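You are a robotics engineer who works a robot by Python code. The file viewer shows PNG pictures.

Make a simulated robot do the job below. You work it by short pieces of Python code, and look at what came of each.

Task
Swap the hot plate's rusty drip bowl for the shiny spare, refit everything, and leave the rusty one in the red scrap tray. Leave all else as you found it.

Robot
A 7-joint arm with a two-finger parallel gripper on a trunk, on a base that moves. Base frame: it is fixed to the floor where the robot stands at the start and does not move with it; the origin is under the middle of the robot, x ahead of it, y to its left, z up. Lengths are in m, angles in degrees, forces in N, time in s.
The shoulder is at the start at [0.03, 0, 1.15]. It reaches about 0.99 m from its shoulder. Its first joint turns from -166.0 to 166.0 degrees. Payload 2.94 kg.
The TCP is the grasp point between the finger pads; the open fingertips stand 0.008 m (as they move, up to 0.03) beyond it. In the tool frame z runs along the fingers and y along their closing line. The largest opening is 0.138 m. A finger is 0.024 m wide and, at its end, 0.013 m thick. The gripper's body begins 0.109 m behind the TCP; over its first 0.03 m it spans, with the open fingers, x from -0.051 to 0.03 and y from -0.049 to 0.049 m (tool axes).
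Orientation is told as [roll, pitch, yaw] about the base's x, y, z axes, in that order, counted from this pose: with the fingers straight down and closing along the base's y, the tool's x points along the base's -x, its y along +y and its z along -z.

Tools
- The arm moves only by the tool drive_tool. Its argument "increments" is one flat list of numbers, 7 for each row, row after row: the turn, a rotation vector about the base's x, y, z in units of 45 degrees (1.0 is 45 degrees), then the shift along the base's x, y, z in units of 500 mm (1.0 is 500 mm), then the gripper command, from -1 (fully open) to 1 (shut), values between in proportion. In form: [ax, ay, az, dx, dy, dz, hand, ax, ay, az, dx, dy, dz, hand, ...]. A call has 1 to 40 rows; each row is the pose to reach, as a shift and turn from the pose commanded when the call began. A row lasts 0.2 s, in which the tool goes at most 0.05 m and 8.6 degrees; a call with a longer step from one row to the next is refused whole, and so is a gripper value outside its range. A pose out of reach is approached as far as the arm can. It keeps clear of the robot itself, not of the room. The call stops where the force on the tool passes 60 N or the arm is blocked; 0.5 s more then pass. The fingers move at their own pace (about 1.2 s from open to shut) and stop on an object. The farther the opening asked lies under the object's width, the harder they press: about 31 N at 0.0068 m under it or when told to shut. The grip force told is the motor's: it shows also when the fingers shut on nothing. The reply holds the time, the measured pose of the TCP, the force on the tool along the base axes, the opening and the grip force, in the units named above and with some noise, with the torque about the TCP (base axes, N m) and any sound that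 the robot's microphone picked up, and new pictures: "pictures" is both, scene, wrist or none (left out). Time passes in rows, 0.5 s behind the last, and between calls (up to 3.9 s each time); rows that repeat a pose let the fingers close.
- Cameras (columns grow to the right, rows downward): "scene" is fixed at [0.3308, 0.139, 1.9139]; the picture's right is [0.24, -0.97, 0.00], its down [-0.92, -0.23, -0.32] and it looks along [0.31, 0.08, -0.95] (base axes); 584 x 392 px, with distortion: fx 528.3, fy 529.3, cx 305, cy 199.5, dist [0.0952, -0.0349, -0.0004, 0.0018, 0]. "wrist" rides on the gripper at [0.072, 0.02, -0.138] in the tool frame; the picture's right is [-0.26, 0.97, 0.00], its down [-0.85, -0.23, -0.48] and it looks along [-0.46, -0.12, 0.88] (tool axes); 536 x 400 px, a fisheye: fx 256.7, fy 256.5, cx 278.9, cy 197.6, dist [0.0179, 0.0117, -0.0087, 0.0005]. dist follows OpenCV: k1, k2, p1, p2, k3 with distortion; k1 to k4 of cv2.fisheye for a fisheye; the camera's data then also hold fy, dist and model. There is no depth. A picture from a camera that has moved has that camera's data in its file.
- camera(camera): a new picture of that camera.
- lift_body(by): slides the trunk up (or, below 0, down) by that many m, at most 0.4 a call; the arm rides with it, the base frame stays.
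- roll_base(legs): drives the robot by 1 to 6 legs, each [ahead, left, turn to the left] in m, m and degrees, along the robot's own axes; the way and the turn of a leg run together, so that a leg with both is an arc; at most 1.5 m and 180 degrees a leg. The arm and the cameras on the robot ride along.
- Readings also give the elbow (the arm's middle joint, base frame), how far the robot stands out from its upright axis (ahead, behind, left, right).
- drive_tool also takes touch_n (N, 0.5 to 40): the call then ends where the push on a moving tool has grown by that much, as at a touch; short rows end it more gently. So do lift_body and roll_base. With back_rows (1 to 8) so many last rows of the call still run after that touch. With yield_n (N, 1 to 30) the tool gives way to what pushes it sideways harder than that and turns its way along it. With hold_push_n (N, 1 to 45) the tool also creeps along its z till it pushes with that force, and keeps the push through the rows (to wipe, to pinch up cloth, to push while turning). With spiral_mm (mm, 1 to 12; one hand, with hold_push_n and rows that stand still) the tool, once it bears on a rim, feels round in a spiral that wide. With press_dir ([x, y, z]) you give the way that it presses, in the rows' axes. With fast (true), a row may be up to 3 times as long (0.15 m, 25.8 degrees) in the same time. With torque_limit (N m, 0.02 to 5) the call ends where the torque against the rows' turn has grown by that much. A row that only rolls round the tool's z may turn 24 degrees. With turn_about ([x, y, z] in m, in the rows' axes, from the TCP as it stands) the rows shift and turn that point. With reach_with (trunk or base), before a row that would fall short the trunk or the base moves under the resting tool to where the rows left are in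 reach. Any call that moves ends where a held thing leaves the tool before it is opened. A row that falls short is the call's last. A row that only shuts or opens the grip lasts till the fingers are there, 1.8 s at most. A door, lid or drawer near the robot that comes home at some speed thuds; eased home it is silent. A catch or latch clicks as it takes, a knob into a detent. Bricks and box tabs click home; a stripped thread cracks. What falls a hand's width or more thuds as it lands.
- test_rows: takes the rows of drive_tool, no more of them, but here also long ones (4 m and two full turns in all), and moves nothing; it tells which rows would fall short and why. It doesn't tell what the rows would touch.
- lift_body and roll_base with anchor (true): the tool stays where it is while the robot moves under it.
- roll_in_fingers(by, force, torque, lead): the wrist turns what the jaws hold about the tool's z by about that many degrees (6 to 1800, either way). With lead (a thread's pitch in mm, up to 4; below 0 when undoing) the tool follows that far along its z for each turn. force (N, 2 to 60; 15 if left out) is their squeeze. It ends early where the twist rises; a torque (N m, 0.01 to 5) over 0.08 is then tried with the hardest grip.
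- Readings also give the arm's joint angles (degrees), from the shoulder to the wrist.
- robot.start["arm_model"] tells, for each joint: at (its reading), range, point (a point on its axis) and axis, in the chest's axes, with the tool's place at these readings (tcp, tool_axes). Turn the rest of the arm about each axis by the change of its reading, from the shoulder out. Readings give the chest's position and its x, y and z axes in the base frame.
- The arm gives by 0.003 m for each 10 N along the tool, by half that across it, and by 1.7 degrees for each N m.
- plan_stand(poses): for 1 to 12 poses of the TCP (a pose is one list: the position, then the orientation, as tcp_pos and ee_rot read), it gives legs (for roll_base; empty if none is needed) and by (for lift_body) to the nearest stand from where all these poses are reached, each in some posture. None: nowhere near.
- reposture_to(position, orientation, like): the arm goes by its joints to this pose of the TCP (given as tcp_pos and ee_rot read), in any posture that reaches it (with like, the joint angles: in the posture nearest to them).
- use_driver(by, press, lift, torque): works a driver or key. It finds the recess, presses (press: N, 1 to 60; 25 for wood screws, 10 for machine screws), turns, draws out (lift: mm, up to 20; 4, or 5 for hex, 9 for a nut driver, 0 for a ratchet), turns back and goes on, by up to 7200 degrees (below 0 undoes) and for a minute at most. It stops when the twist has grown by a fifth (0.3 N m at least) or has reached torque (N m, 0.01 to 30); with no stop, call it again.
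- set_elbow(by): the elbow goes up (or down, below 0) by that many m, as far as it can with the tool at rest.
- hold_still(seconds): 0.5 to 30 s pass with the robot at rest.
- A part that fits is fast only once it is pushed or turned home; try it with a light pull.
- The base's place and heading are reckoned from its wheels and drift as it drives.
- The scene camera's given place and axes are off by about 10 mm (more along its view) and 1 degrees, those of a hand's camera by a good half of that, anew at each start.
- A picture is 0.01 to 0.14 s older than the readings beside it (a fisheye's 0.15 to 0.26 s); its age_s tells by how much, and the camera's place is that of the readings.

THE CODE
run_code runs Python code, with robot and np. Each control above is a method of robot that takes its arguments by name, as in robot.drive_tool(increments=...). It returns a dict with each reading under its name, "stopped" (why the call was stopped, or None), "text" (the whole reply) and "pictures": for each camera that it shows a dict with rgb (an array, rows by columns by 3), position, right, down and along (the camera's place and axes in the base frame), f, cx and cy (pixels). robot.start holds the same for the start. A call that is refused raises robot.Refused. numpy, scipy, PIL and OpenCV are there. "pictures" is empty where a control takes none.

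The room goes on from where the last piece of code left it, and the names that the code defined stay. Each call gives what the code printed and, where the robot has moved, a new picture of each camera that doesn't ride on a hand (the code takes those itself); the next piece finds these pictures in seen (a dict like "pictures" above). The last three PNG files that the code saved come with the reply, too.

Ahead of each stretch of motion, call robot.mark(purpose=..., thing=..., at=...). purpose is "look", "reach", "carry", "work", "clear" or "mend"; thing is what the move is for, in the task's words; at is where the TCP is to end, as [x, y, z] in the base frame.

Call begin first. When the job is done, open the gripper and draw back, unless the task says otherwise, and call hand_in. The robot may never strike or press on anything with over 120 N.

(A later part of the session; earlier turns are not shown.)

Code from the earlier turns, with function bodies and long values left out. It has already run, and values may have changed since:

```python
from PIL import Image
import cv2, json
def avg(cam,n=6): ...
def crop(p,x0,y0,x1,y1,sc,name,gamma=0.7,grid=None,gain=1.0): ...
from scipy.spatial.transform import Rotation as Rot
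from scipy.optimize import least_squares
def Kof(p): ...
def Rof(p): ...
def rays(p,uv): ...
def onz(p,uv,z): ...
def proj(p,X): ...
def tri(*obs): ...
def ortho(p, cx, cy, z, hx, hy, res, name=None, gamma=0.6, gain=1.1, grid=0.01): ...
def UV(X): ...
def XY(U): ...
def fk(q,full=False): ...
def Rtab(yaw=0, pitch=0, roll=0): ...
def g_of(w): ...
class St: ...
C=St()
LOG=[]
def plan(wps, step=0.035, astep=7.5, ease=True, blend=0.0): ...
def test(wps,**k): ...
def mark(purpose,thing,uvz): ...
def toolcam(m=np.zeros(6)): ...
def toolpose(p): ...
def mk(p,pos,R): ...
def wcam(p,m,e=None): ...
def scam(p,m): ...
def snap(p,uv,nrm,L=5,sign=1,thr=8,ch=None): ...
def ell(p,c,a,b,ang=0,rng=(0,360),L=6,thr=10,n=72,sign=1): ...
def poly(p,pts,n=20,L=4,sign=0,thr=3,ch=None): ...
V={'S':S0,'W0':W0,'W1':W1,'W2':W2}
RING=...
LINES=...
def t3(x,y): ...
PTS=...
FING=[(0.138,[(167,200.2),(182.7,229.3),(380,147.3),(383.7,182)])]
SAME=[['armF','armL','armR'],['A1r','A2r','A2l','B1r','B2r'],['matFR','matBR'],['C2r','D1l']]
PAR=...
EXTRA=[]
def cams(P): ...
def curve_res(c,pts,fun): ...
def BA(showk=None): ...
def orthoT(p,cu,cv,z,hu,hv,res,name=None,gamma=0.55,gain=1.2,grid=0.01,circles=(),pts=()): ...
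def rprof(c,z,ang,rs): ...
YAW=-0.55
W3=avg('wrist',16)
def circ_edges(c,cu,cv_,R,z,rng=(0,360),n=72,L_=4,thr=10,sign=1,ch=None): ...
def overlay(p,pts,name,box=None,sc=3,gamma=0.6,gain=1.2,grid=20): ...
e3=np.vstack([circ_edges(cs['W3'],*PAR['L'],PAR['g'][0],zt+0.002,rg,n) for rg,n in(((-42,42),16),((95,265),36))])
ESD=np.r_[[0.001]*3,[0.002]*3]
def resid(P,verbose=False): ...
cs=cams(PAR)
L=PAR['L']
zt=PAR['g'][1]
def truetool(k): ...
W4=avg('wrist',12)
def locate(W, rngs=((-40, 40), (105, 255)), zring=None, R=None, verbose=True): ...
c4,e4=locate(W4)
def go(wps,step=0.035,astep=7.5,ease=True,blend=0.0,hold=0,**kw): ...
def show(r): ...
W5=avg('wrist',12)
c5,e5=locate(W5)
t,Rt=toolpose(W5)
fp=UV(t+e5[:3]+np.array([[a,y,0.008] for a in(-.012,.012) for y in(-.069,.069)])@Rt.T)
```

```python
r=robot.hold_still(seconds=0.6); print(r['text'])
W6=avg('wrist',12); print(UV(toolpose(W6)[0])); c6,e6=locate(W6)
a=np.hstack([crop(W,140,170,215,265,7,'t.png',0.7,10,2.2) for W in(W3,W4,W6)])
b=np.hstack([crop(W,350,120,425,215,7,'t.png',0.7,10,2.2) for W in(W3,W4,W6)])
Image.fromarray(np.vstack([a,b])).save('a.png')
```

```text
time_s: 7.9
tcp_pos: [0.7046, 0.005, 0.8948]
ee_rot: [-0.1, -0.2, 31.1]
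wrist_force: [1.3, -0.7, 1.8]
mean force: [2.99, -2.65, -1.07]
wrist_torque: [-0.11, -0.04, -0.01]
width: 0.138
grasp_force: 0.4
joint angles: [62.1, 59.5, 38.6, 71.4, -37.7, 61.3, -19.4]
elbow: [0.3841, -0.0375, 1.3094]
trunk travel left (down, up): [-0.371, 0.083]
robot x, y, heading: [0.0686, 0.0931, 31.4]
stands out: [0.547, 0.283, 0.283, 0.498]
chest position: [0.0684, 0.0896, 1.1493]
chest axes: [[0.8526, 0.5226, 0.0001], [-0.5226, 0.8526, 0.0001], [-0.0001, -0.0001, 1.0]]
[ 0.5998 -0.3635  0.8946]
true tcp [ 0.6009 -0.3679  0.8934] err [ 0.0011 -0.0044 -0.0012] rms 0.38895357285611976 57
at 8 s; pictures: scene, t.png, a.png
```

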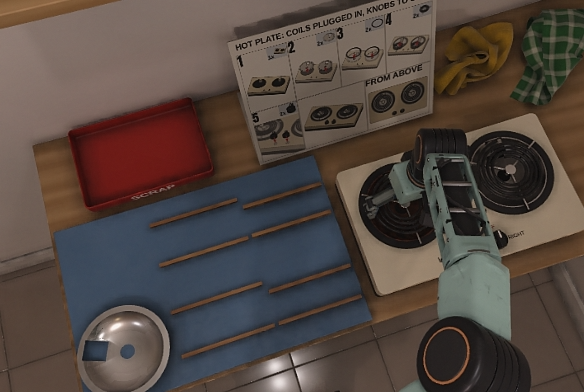

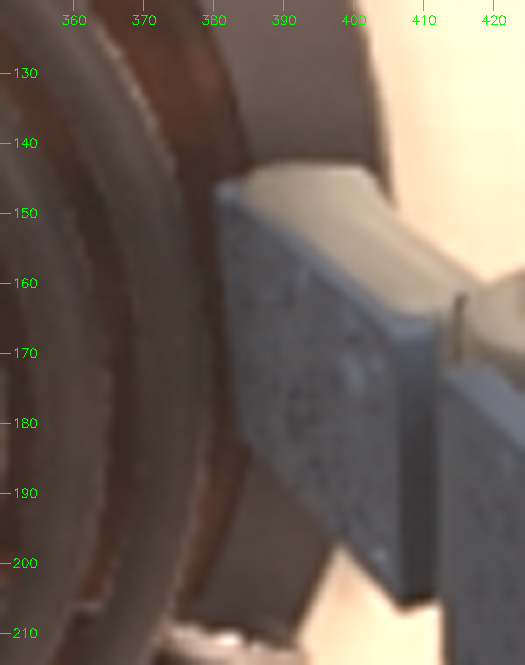

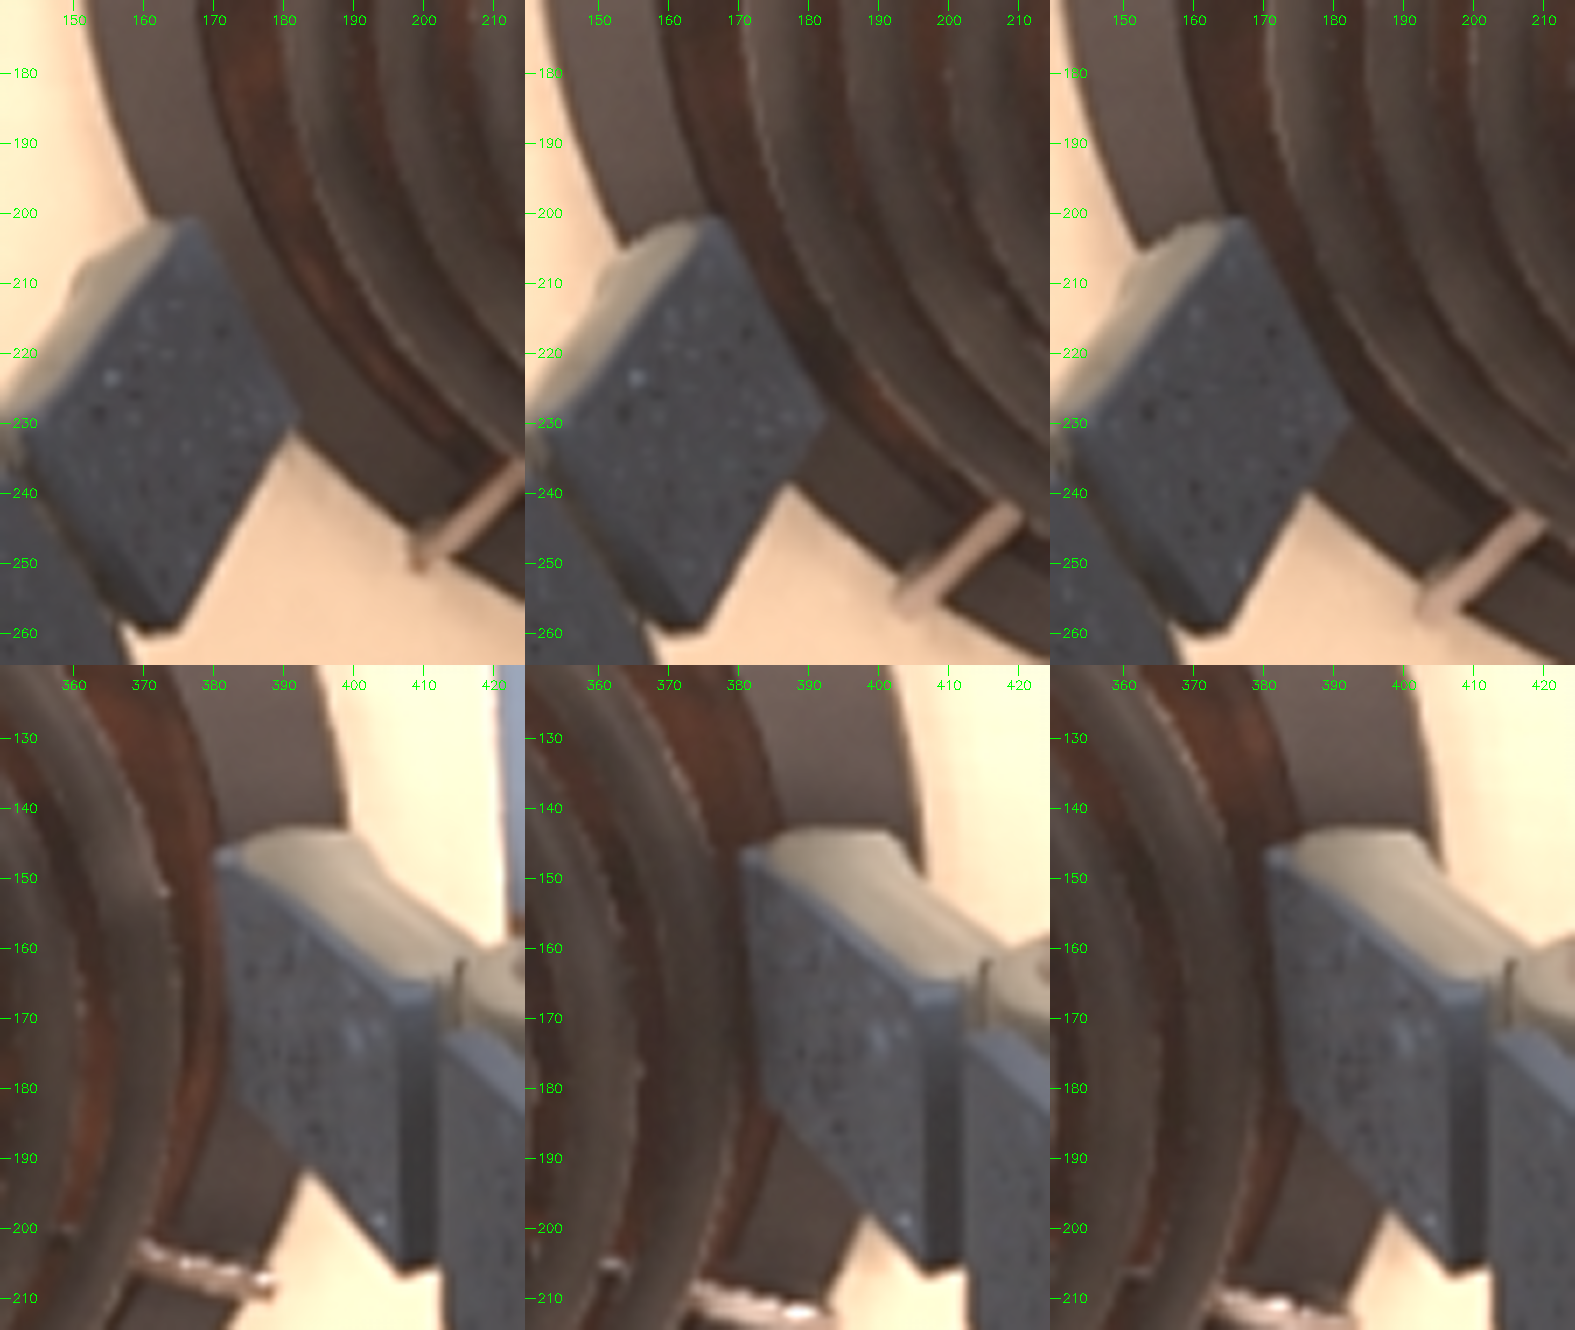

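```python
def plane_feats(W,e=None,z=None,res=0.0005):
    c=wcam(W,PAR['m'],e); return orthoT(c,0.59,-0.37,z or zt,0.14,0.14,res,grid=0).astype(np.float32).mean(2)
def shift(Wa,Wb,box):
    x0,y0,x1,y1=box; A=Wa['rgb'].mean(2).astype(np.float32); B=Wb['rgb'].mean(2).astype(np.float32)
    M=np.array([[1,0,x0],[0,1,y0]],np.float32)
    cc,M=cv2.findTransformECC(A[y0:y1,x0:x1],B,M,cv2.MOTION_TRANSLATION,(3,100,1e-5),None,3); return (M[:,2]-[x0,y0]).round(2)
for nm,box in dict(knob=(50,5,135,75),off=(95,65,130,95),hub=(245,160,300,205),ringfront=(200,15,330,45),plateedge=(400,20,450,130),card=(200,300,330,355),finger=(135,220,165,255)).items():
    print(nm,shift(W4,W5,box),shift(W4,W6,box))
for q in ([62.5,59.0,39.3,70.8,-37.6,62.6,-19.8],[62.0,59.8,38.5,70.9,-37.8,61.4,-19.5],[62.0,59.6,38.5,71.3,-37.8,61.1,-19.4],[62.1,59.5,38.6,71.4,-37.7,61.3,-19.4]): print(fk(q)[0])
```

```text
knob [-1.26  0.7 ] [-0.99  1.01]
off [-1.16  0.75] [-0.89  1.09]
hub [-0.36  0.82] [-0.17  1.3 ]
ringfront [-0.82  0.61] [-0.77  1.2 ]
plateedge [-0.81  0.34] [-1.12  0.8 ]
card [-0.46  0.71] [-0.55  0.63]
finger [-0.02  0.07] [-0.03  0.12]
[ 0.4955 -0.4077 -0.2452]
[ 0.4966 -0.4073 -0.2563]
[ 0.4969 -0.4059 -0.2561]
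[ 0.496  -0.4051 -0.2553]
at 8 s; pictures: none, as the robot has not moved
```

```python
def fkuv(r):
    P,R=fk(r['joint angles']); return P+np.array([0.1062,0.0401,1.150])
r=go([([0.6015,-0.3655,0.8932],None,None),([0.6015,-0.3658,0.885],None,None)],step=0.003,touch_n=6,hold=2)
print(fkuv(r))
W7=avg('wrist',12); c7,e7=locate(W7)
crop(W7,120,0,450,300,4,'a.png',0.6,20,1.4)
```

```text
t 9.4 uvz [ 0.6019 -0.3659  0.8941] rot [-0.9, -0.1, 31.1] F [-0.1 -0.8  2.8] T [-0.2   0.    0.05] w 0.1386 gf 1.0
   q [61.6, 59.4, 38.0, 71.5, -38.1, 60.8, -19.0] chest z 1.1505
   >> heard: pop
   >> stopped in row 5: the force on the tool changed by as much as was asked; the commanded pose now lies on the row's line, as far along as the tool got
   cmd [ 0.6015 -0.3647  0.8934]
[ 0.6031 -0.3666  0.8933]
true tcp [ 0.6006 -0.3683  0.8924] err [ 0.0004 -0.002  -0.0005] rms 0.3105674120018737 57
at 9 s; pictures: scene, a.png
```

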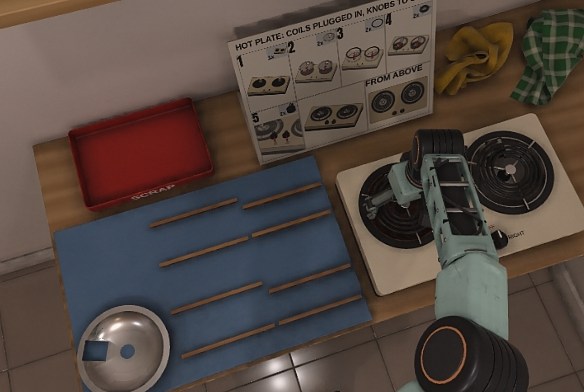

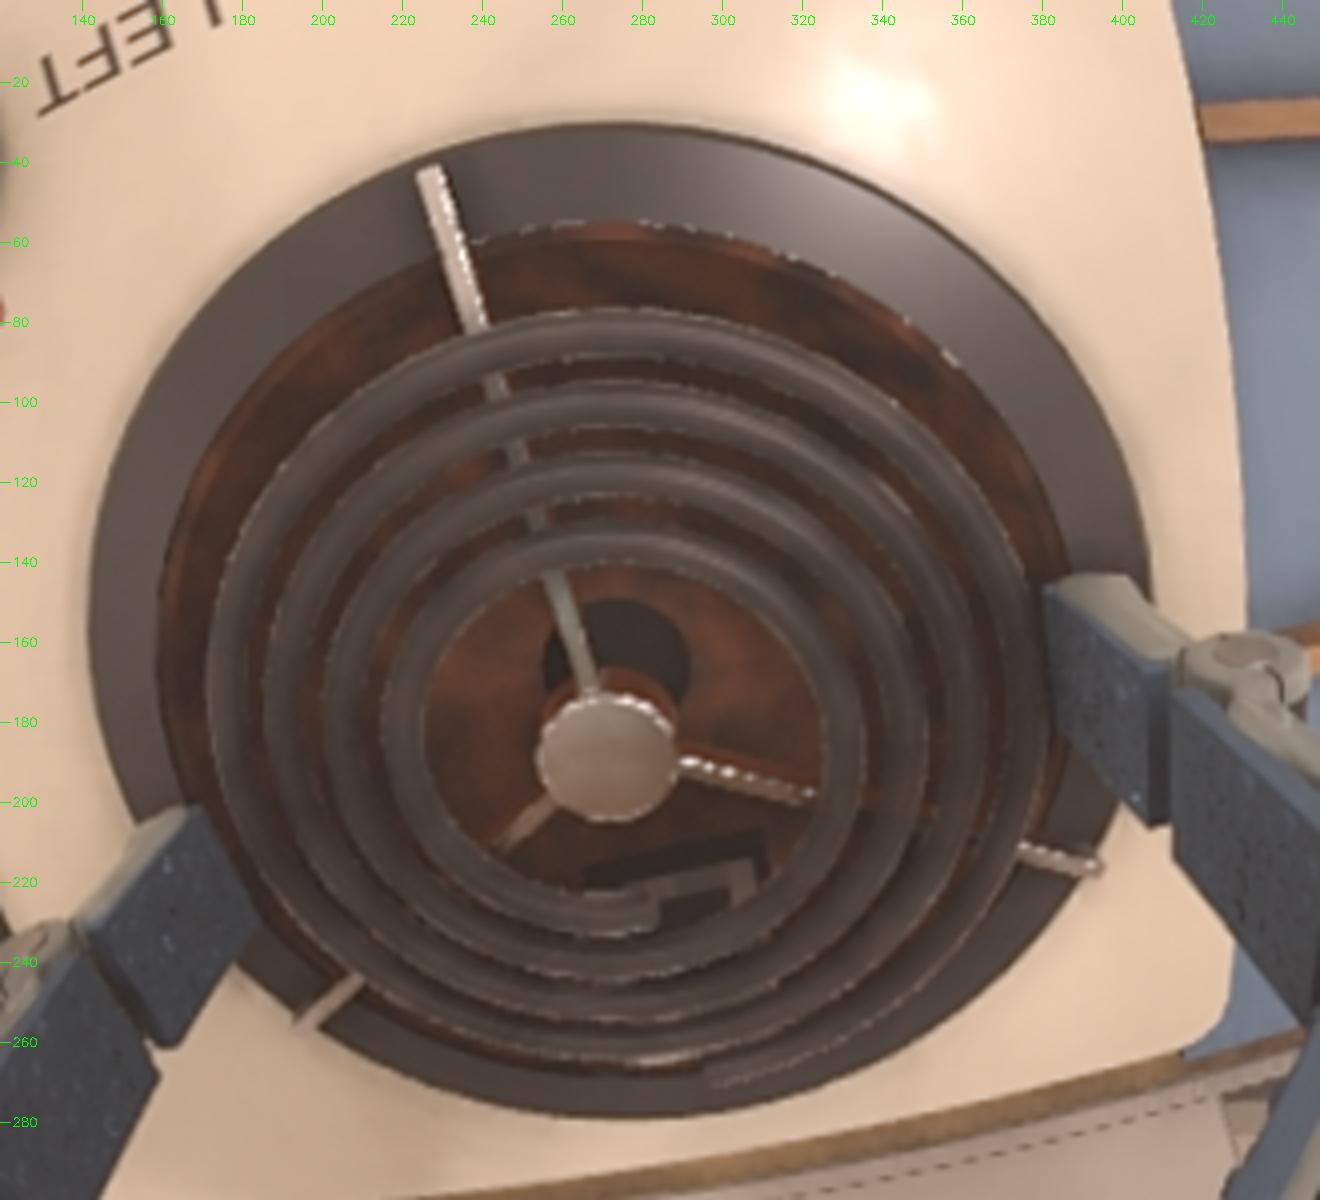

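```python
mark('mend','left coil of the hot plate (new grip on its front arm)',[0.5158,-0.3673,0.902])
C.p=XY([0.6015,-0.3655,0.8930])
r=go([([0.598,-0.366,0.911],None,-1),([0.56,-0.3668,0.924],None,g_of(0.05)),([0.5158,-0.3673,0.922],None,g_of(0.016))],step=0.02,blend=0.008,hold=1)
print(fkuv(r))
W8=avg('wrist',12); c8,e8=locate(W8,((-130,-70),(70,150),(205,260)))
crop(W8,0,0,536,400,3,'a.png',0.6,20,1.2)
crop(W8,230,130,330,220,13,'b.png',0.6,5,1.5)
```

```text
t 11.4 uvz [ 0.516  -0.3671  0.9213] rot [0.1, -0.2, 31.2] F [ 0.3 -0.3  0.2] T [-0.05  0.02  0.02] w 0.0164 gf 0.0
   q [73.2, 49.6, 40.1, 87.5, -35.8, 56.4, -22.4] chest z 1.1505
   >> heard: snap
   cmd [ 0.5158 -0.3673  0.922 ]
[ 0.5173 -0.3676  0.9206]
true tcp [ 0.5148 -0.3692  0.921 ] err [-0.0007 -0.0015 -0.0004] rms 0.5986115858599681 38
at 11 s; pictures: scene, a.png, b.png
```

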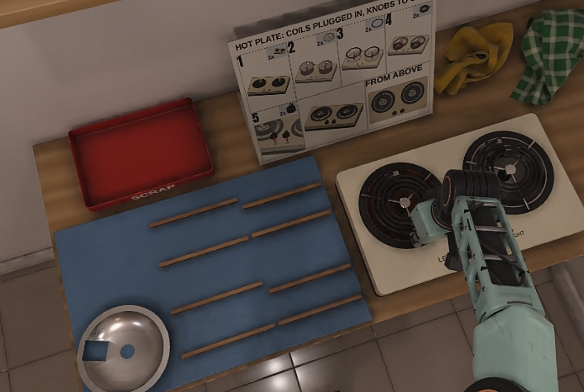

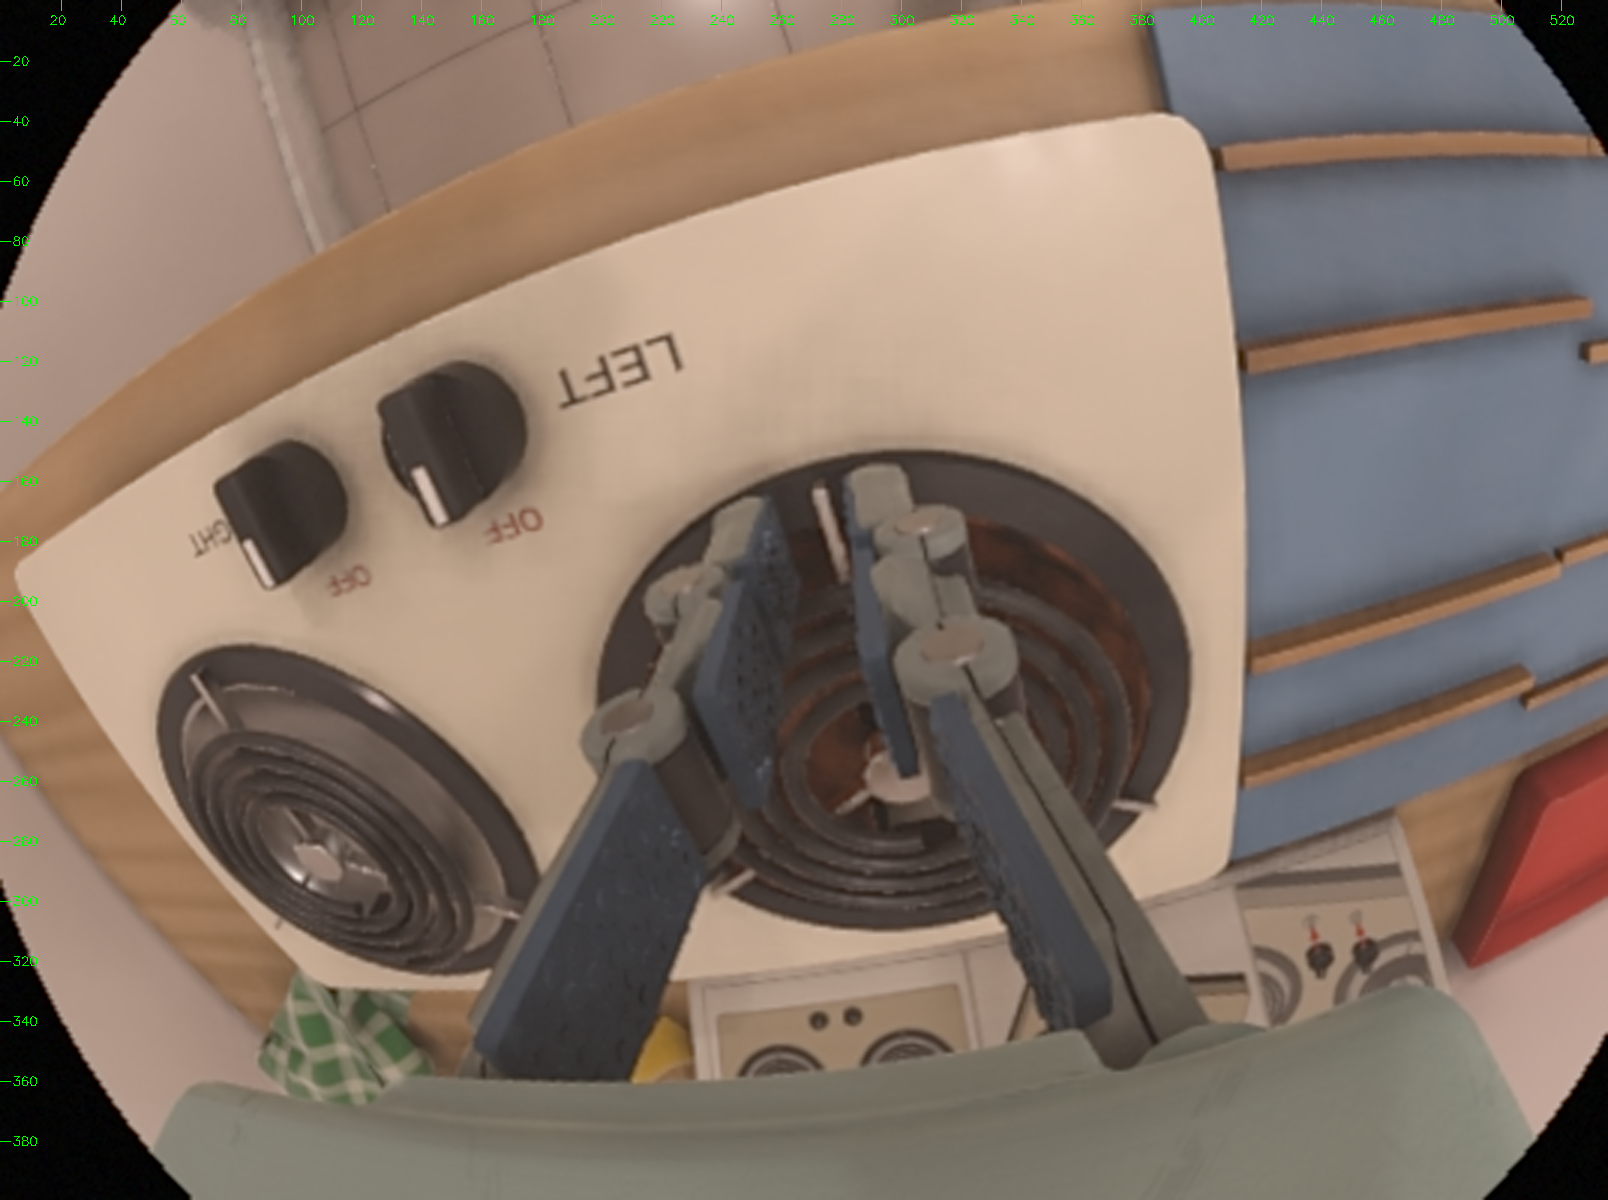

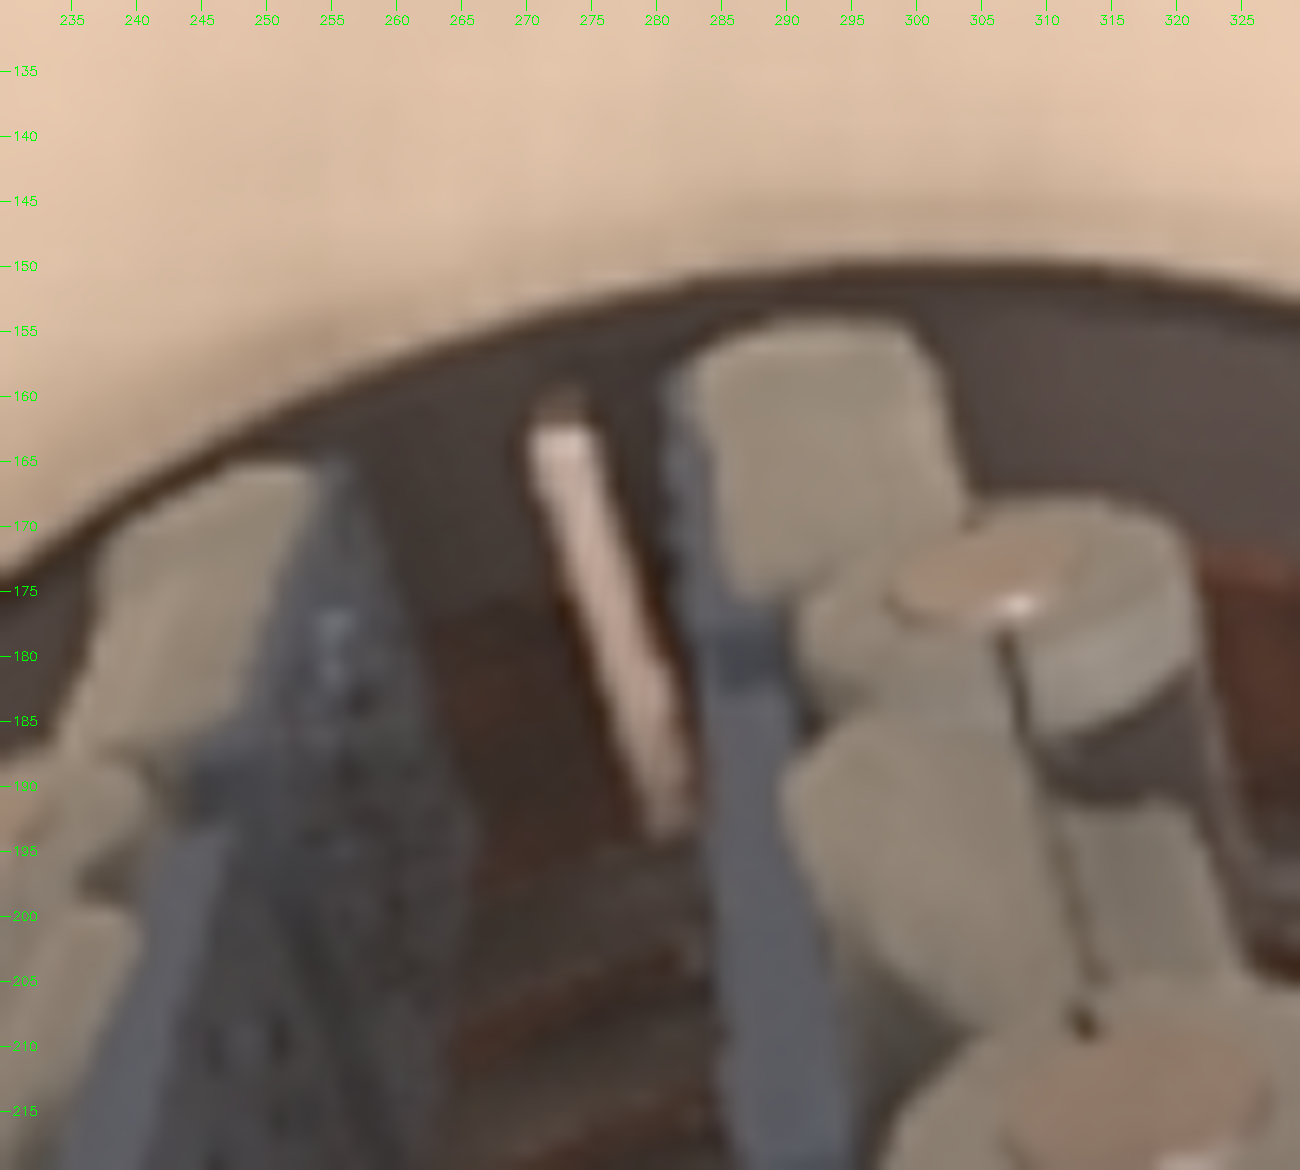

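```python
V['W8']=W8; PAR['eW8']=e8.copy(); cs=cams(PAR)
FING.append((0.0164,[(256.3,164.2),(266,192),(280,158),(np.nan,np.nan)])); PAR['fz1']=np.array([0.029])
def line_edges(c,a,b,z,n=20,L_=3,sign=0,thr=3,ch=None):
    X=np.c_[np.linspace(a,b,n),np.full(n,z)]; uv=proj(c,XY(X)); d=np.gradient(uv,axis=0); nr=np.c_[-d[:,1],d[:,0]]; nr/=np.linalg.norm(nr,axis=1)[:,None]
    return snap(c,uv,nr,L_,sign,thr,ch).reshape(-1,2)
c=cs['W8']
eL=np.vstack([circ_edges(c,*PAR['L'],PAR['g'][0],zt+0.002,rg,n,2.5).reshape(-1,2) for rg,n in(((70,175),30),((185,205),6),((232,250),5),((-45,5),10))])
eR=circ_edges(c,*PAR['R'],PAR['g'][0],zt+0.002,(70,215),25,3)
el=line_edges(c,(0.46,PAR['ln'][1]),(0.69,PAR['ln'][1]),zt)
RING+= [('W8','L',eL),('W8','R',eR)]; LINES.append(('W8','left',el))
for k,uv in dict(armF=(272.4,162.2),armL=t3(1159,804),Tc=t3(573,400),Lc=t3(671,336),A1r=t3(1223,158),A2r=t3(1247,362),A2l=t3(1591,308),B1r=t3(1252,665),B2r=t3(1246,781),C2r=t3(1590,353),matFR=t3(1150,10),matBR=t3(1230,863)).items():
    PTS[k]['W8']=uv; print(k,(proj(c,XY(PAR[k]))[0]-uv).round(1),end='; ')
BA(['m','s','L','g','ln','fw','fz1','eW8','hubL','armF','armL','armR','A1r','A2r','A2l','B1r','B2r','C2r','D1l','matFR'])
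cs=cams(PAR); L=PAR['L']; zt=PAR['g'][1]
t,Rt=truetool('W8'); print('true tcp',UV(t)); print(UV(t+np.array([[a,y,PAR['fz1'][0]] for a in(-.012,.012) for y in(-.0082,.0082)])@Rt.T))
```

```text
armF [ 0.2 -0.2]; armL [-1.4  1.1]; Tc [ 0.3 -0.5]; Lc [-1.  -0.4]; A1r [-0.7  0.5]; A2r [-0.4 -0. ]; A2l [-0.6 -0. ]; B1r [0.1 0.3]; B2r [-0.7 -0.5]; C2r [-0.6  0.5]; matFR [1.  0.7]; matBR [-6.5  1.2]; {'armL': 0.97, 'A1r': 0.8, 'A2l': 0.76, 'matBR': 3.33, 'fing0': 0.72, 'fing1': 0.79, 'pm': 0.76, 'ps': 0.76, 'peW1': 1.2, 'peW3': 0.91, 'peW8': 0.82}
m [-0.0047  0.0036  0.0068  0.0044 -0.0022  0.0005] +- [0.0005 0.0004 0.001  0.0013 0.0016 0.0027]
s [ 0.006   0.0013  0.0189 -0.0151  0.0135 -0.0154] +- [0.0043 0.0039 0.0057 0.0034 0.0039 0.0029]
L [ 0.6005 -0.3685] +- [0.0011 0.0006]
g [0.0945 0.8661 0.003 ] +- [0.0006 0.0017 0.0003]
ln [ 0.7118 -0.2544 -0.0084] +- [0.0017 0.0007 0.003 ]
fw [0.0116 0.0002] +- [0.0002 0.0003]
fz1 [0.0313] +- [0.0011]
eW8 [ 0.     -0.0011 -0.0003 -0.0022 -0.0004 -0.0024] +- [0.0005 0.0005 0.0005 0.0013 0.0014 0.0011]
hubL [ 0.6006 -0.3685  0.8831] +- [0.0013 0.0007 0.0021]
armF [ 0.5094 -0.3677  0.8777] +- [0.0007 0.0006 0.0018]
armL [ 0.646  -0.29    0.8775] +- [0.0015 0.0007 0.0018]
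armR [ 0.6447 -0.4471  0.8777] +- [0.0015 0.0011 0.0018]
A1r [ 0.4549 -0.2245  0.8173] +- [0.0008 0.001  0.0021]
A2r [ 0.5224 -0.2253  0.8172] +- [0.0009 0.0009 0.0021]
A2l [ 0.5241 -0.0441  0.8176] +- [0.0012 0.002  0.0021]
B1r [ 0.6479 -0.2262  0.8172] +- [0.0016 0.001  0.0021]
B2r [ 0.7139 -0.2265  0.8173] +- [0.0019 0.0011 0.0021]
C2r [ 0.5468 -0.0359  0.8116] +- [0.0013 0.0021 0.0023]
D1l [0.6512 0.1578 0.8116] +- [0.0022 0.0033 0.0023]
matFR [ 0.4035 -0.2314  0.8044] +- [0.0009 0.001  0.0022]
true tcp [ 0.515  -0.3686  0.9211]
[[ 0.5269 -0.3768  0.8897]
 [ 0.527  -0.3604  0.8898]
 [ 0.5029 -0.3766  0.8897]
 [ 0.5031 -0.3602  0.8898]]
at 11 s; pictures: none, as the robot has not moved
```

```python
del PTS['matBR']['W8']
mark('reach','left coil of the hot plate',[0.5153,-0.3667,0.901])
r=go([([0.5153,-0.3667,0.906],None,None),([0.5153,-0.3667,0.896],None,None)],step=0.004,touch_n=4)
print(fkuv(r))
W9=avg('wrist',8); c9,e9=locate(W9,((70,160),(-45,5),(200,250)))
crop(W9,160,110,430,330,5,'a.png',0.6,20,1.3)
```

```text
t 13.4 uvz [ 0.5152 -0.3681  0.9038] rot [0.1, -0.2, 31.1] F [-0.6 -0.6  0.3] T [0. 0. 0.] w 0.0164 gf 0.1
   q [72.6, 50.9, 38.8, 88.0, -36.4, 54.4, -22.0] chest z 1.1504
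   >> stopped in row 7: the force on the tool changed by as much as was asked; the commanded pose now lies on the row's line, as far along as the tool got
   cmd [ 0.5153 -0.3667  0.9038]
[ 0.5161 -0.3674  0.9028]
true tcp [ 0.5141 -0.3689  0.9023] err [-0.0004 -0.0021 -0.0014] rms 0.4573222476774828 46
at 13 s; pictures: scene, a.png
```

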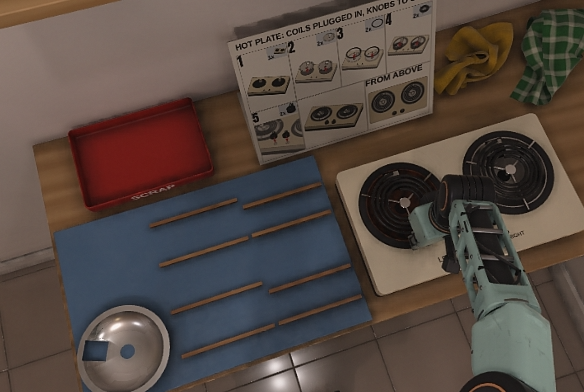

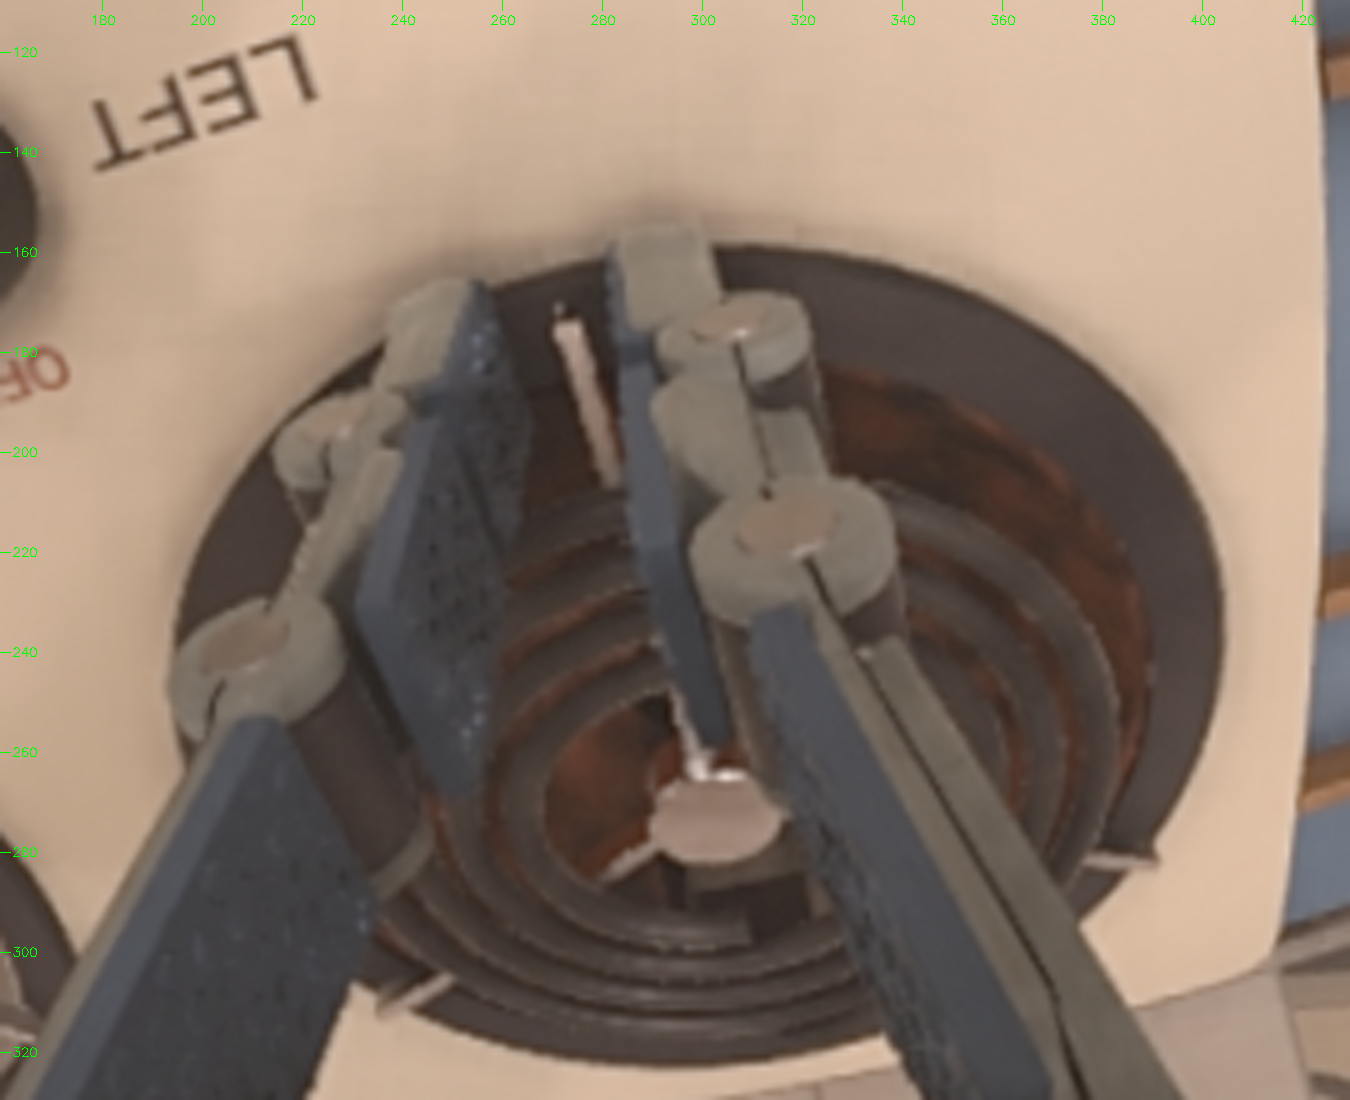

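```python
C.p=XY([0.5153,-0.3667,0.9034])
r=go([(None,None,1)])
WG=avg('wrist',12); cG,eG=locate(WG,((70,160),(-45,5),(200,255)))
GRIP=UV(C.p).copy(); dirU=np.array([np.cos(np.radians(YAW)),np.sin(np.radians(YAW)),0])
mark('work','left coil: pull it out of its socket',GRIP-0.025*dirU)
r=go([(GRIP-0.012*dirU+[0,0,0.0005],None,None)],step=0.004,touch_n=25,hold=2)
print(fkuv(r))
W10=avg('wrist',8); c10,e10=locate(W10,((70,160),(-45,5),(200,255)))
Image.fromarray(np.hstack([crop(W,170,130,420,335,4,'t.png',0.6,20,1.3) for W in(WG,W10)])).save('a.png')
import os; os.remove('t.png')
```

```text
t 14.1 uvz [ 0.516  -0.3677  0.9028] rot [0.2, -0.1, 31.1] F [-0.2  2.2 -0.5] T [ 0.06 -0.   -0.04] w 0.0033 gf 27.9
   q [72.5, 50.9, 38.8, 88.0, -36.4, 54.4, -22.0] chest z 1.1505
   >> mean force: [-0.81, 0.98, 0.32]
   cmd [ 0.5153 -0.3667  0.9034]
true tcp [ 0.5139 -0.368   0.9022] err [-0.0006 -0.0023 -0.0011] rms 0.3658685316532732 47
t 16.4 uvz [ 0.5048 -0.366   0.9024] rot [0.1, -0.2, 31.1] F [ 0.1 -0.6 -0.3] T [-0.01  0.03  0.02] w 0.0029 gf 28.4
   q [73.8, 49.9, 38.7, 90.1, -36.3, 53.2, -22.3] chest z 1.1505
   >> mean force: [-0.63, -0.19, 0.22]
   >> heard: pop
   cmd [ 0.5033 -0.3666  0.9039]
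[ 0.5057 -0.3664  0.9021]
true tcp [ 0.5014 -0.3686  0.9019] err [-0.0011 -0.0015 -0.0001] rms 0.5023385048572613 45
at 16 s; pictures: scene, a.png
```

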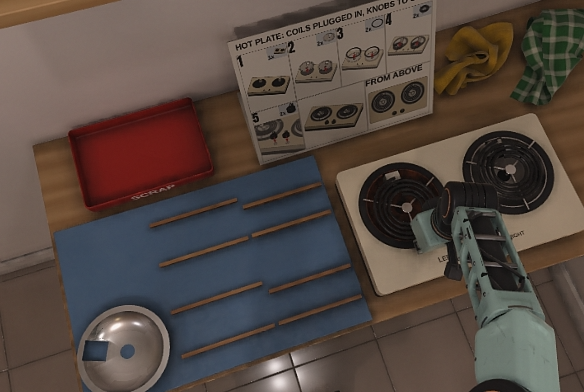

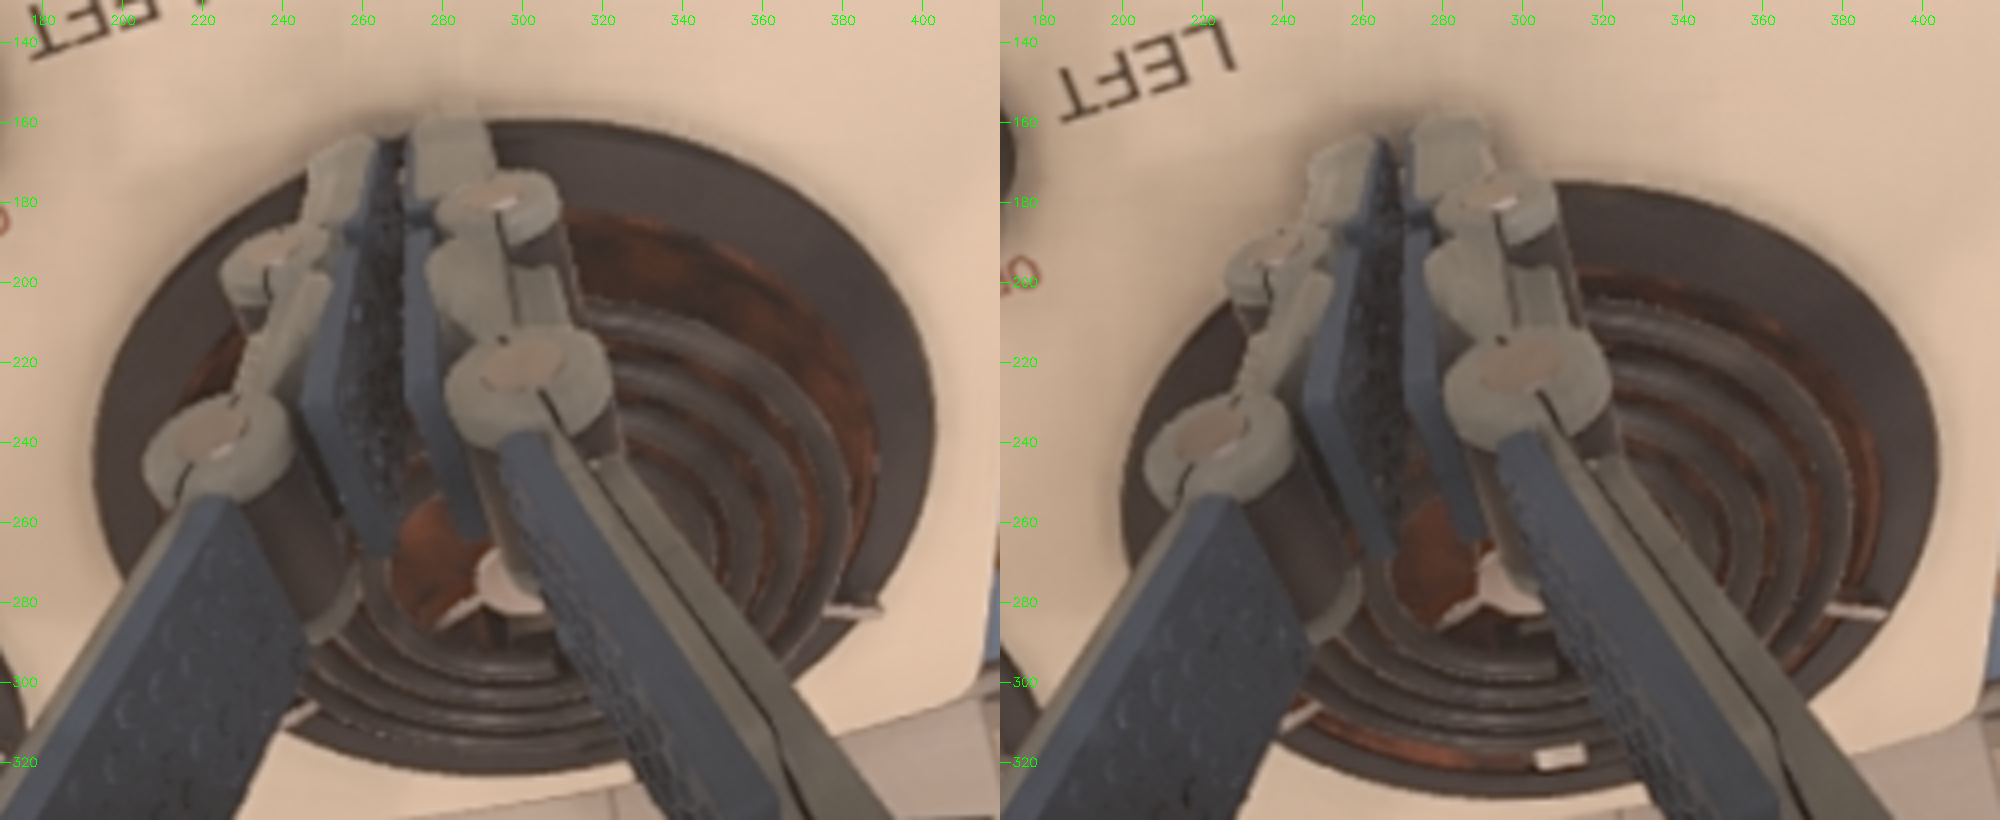

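```python
mark('work','left coil: pull it out of its socket',GRIP-0.030*dirU)
r=go([(GRIP-0.030*dirU+[0,0,0.0012],None,None)],step=0.005,touch_n=10,hold=2)
print(fkuv(r))
W11=avg('wrist',16); c11,e11=locate(W11,((70,150),(-40,0),(215,255)))
S11=avg('scene',10)
crop(W11,225,250,345,340,11,'a.png',0.7,10,2.0)
crop(S11,360,155,450,245,12,'b.png',0.6,10,1.5)
COILBOX=dict(hub=(275,268,303,290),left=(335,215,378,250),back=(265,288,305,308),armL=(376,276,390,287))
for nm,b in COILBOX.items(): print(nm,shift(WG,W10,b),shift(WG,W11,b))
```

```text
t 18.0 uvz [ 0.4865 -0.3666  0.9021] rot [0.2, 0.2, 31.1] F [0.  0.  0.4] T [0.   0.17 0.01] w 0.0029 gf 28.4
   q [75.7, 48.4, 38.5, 92.8, -36.1, 52.2, -23.2] chest z 1.1505
   >> mean force: [-0.14, 0.6, -0.44]
   cmd [ 0.4853 -0.3664  0.9046]
[ 0.4869 -0.3669  0.9027]
true tcp [ 0.4855 -0.3674  0.9021] err [ 0.0002 -0.0012 -0.001 ] rms 0.9789366389723826 35
hub [0.09 0.06] [0.19 0.13]
left [-0.3  -0.71] [ 0.06 -0.18]
back [0.48 0.03] [0.14 0.08]
armL [4.99 0.27] [ 0.57 -0.57]
at 18 s; pictures: scene, a.png, b.png
```

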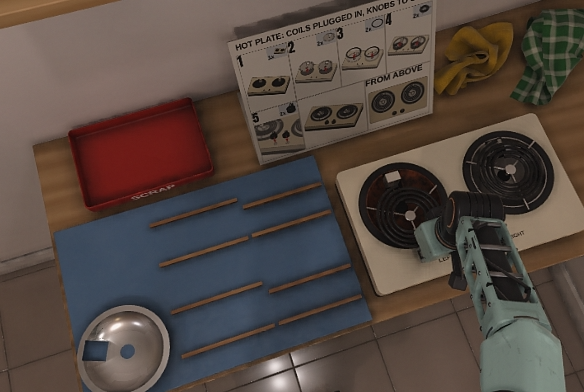

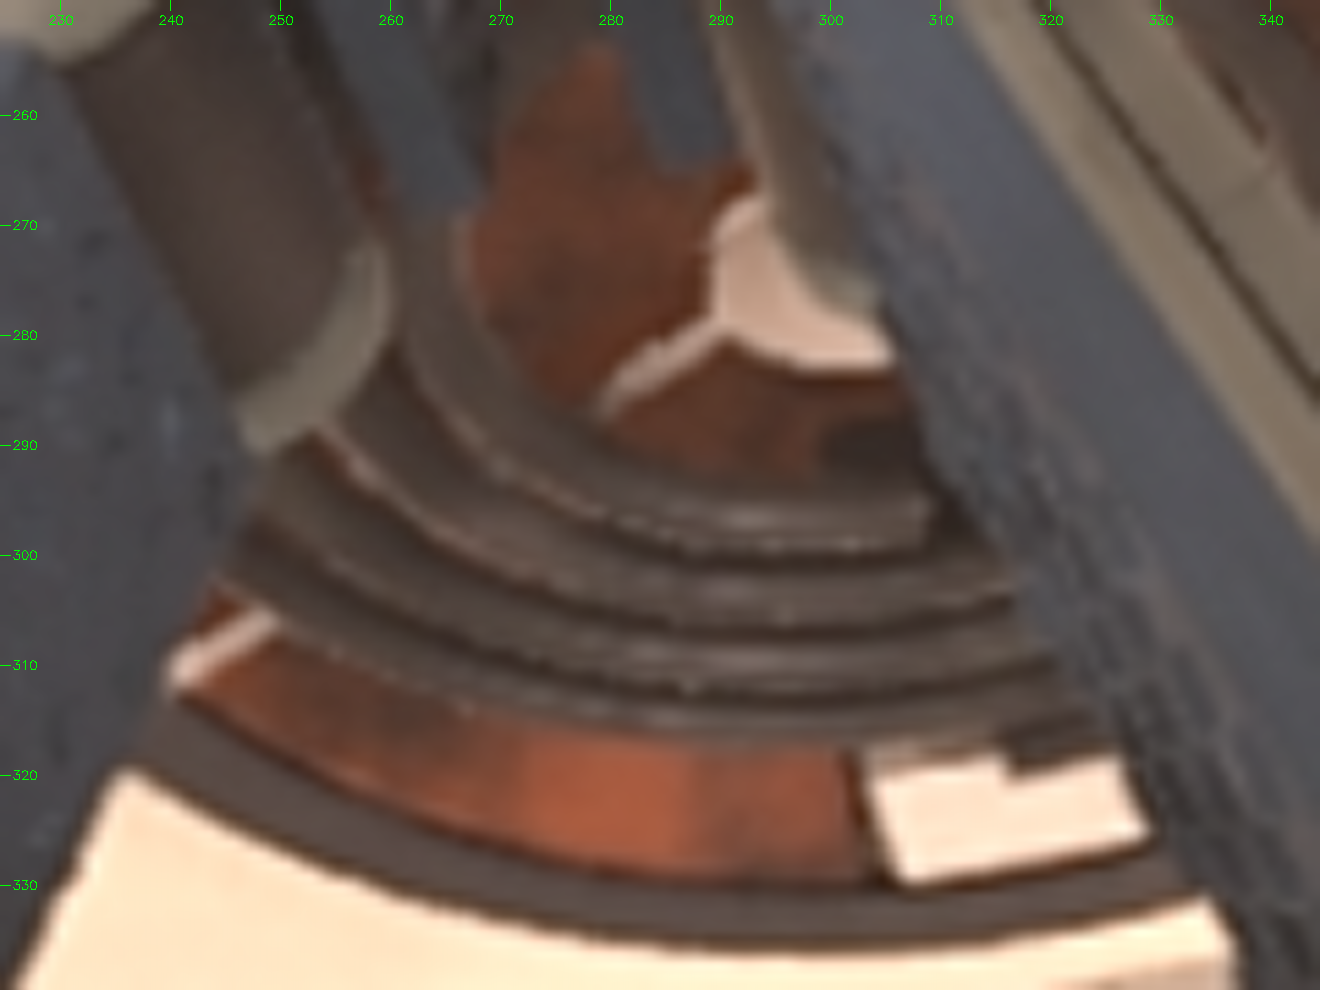

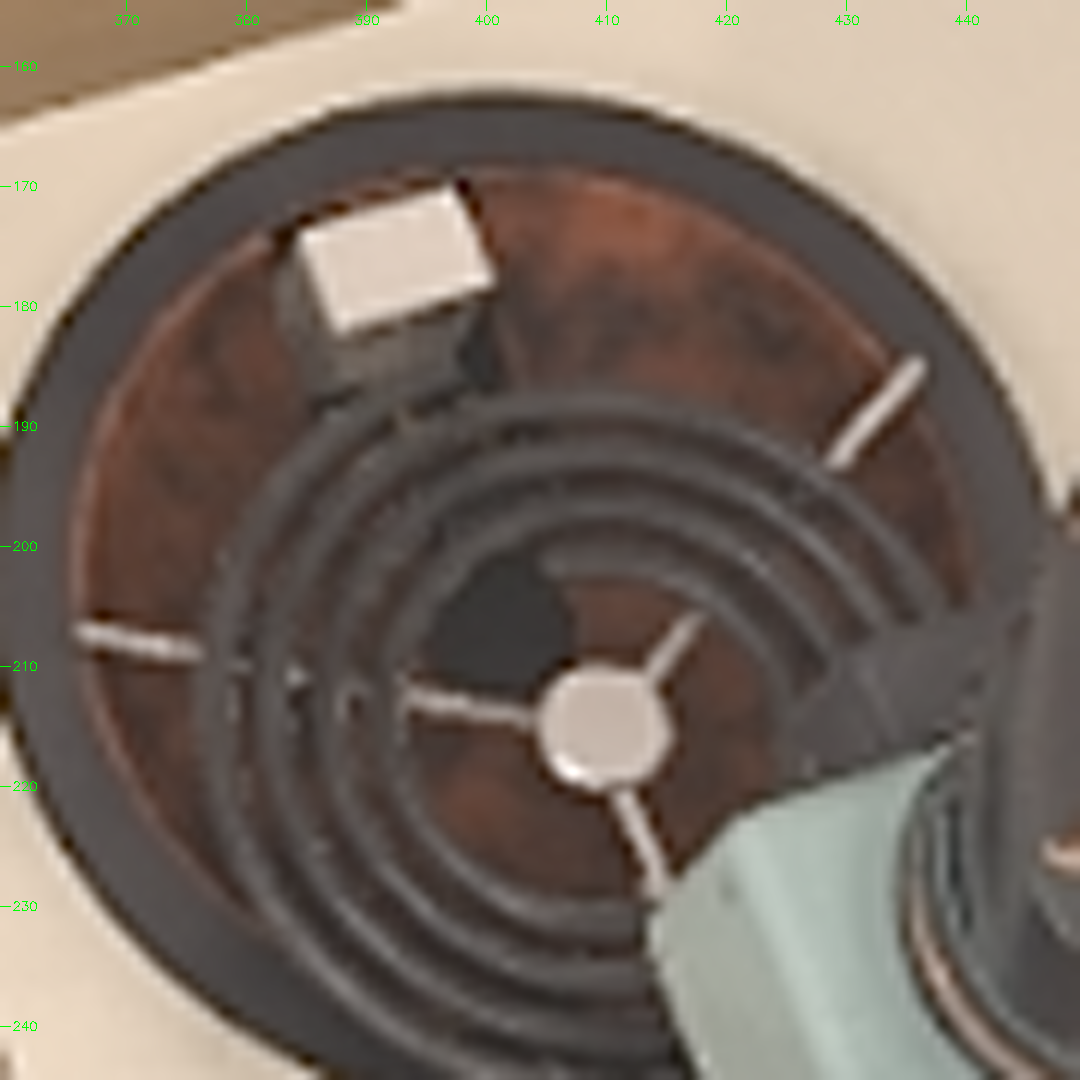

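```python
cs=cams(PAR)
X,e_=tri((cs['W2'],(295.7,232.3)),(cs['W1'],(283.3,255.5)),(cs['W3'],(301.5,213.5)),(c7,(301.5,221.5)),(c9,(320.5,283)));print('plug corner',UV(X),e_)
cS=scam(S11,PAR['s'])
print('socket top',UV(tri((cS,(400.8,178)),(c11,(303.2,320)))[0]),UV(tri((cS,(397,170)),(c11,(306.5,330)))[0]),UV(tri((cS,(384.3,174)),(c11,(329,325.3)))[0]))
print('window',UV(tri((cs['W2'],(301.5,220)),(cs['W3'],(309.5,200.5)),(c7,(310.8,206)))[0]))
print('hole',UV(tri((cs['W2'],(274.7,191)),(cs['W3'],(274.7,162)),(cs['S'],(401.3,207.3)))[0]))
Image.fromarray(np.hstack([crop(W,280,270,335,325,10,'a.png',0.8,10,3.0) for W in(W9,W10,W11)])).save('a.png')
```

```text
plug corner [ 0.6446 -0.3583  0.8581] [0.0012 0.0014 0.0005 0.0006 0.0009]
socket top [ 0.6554 -0.3838  0.8705] [ 0.6747 -0.3833  0.8718] [ 0.6756 -0.3562  0.87  ]
window [ 0.6406 -0.3494  0.846 ]
hole [ 0.6001 -0.3685  0.8443]
at 18 s; pictures: a.png
```

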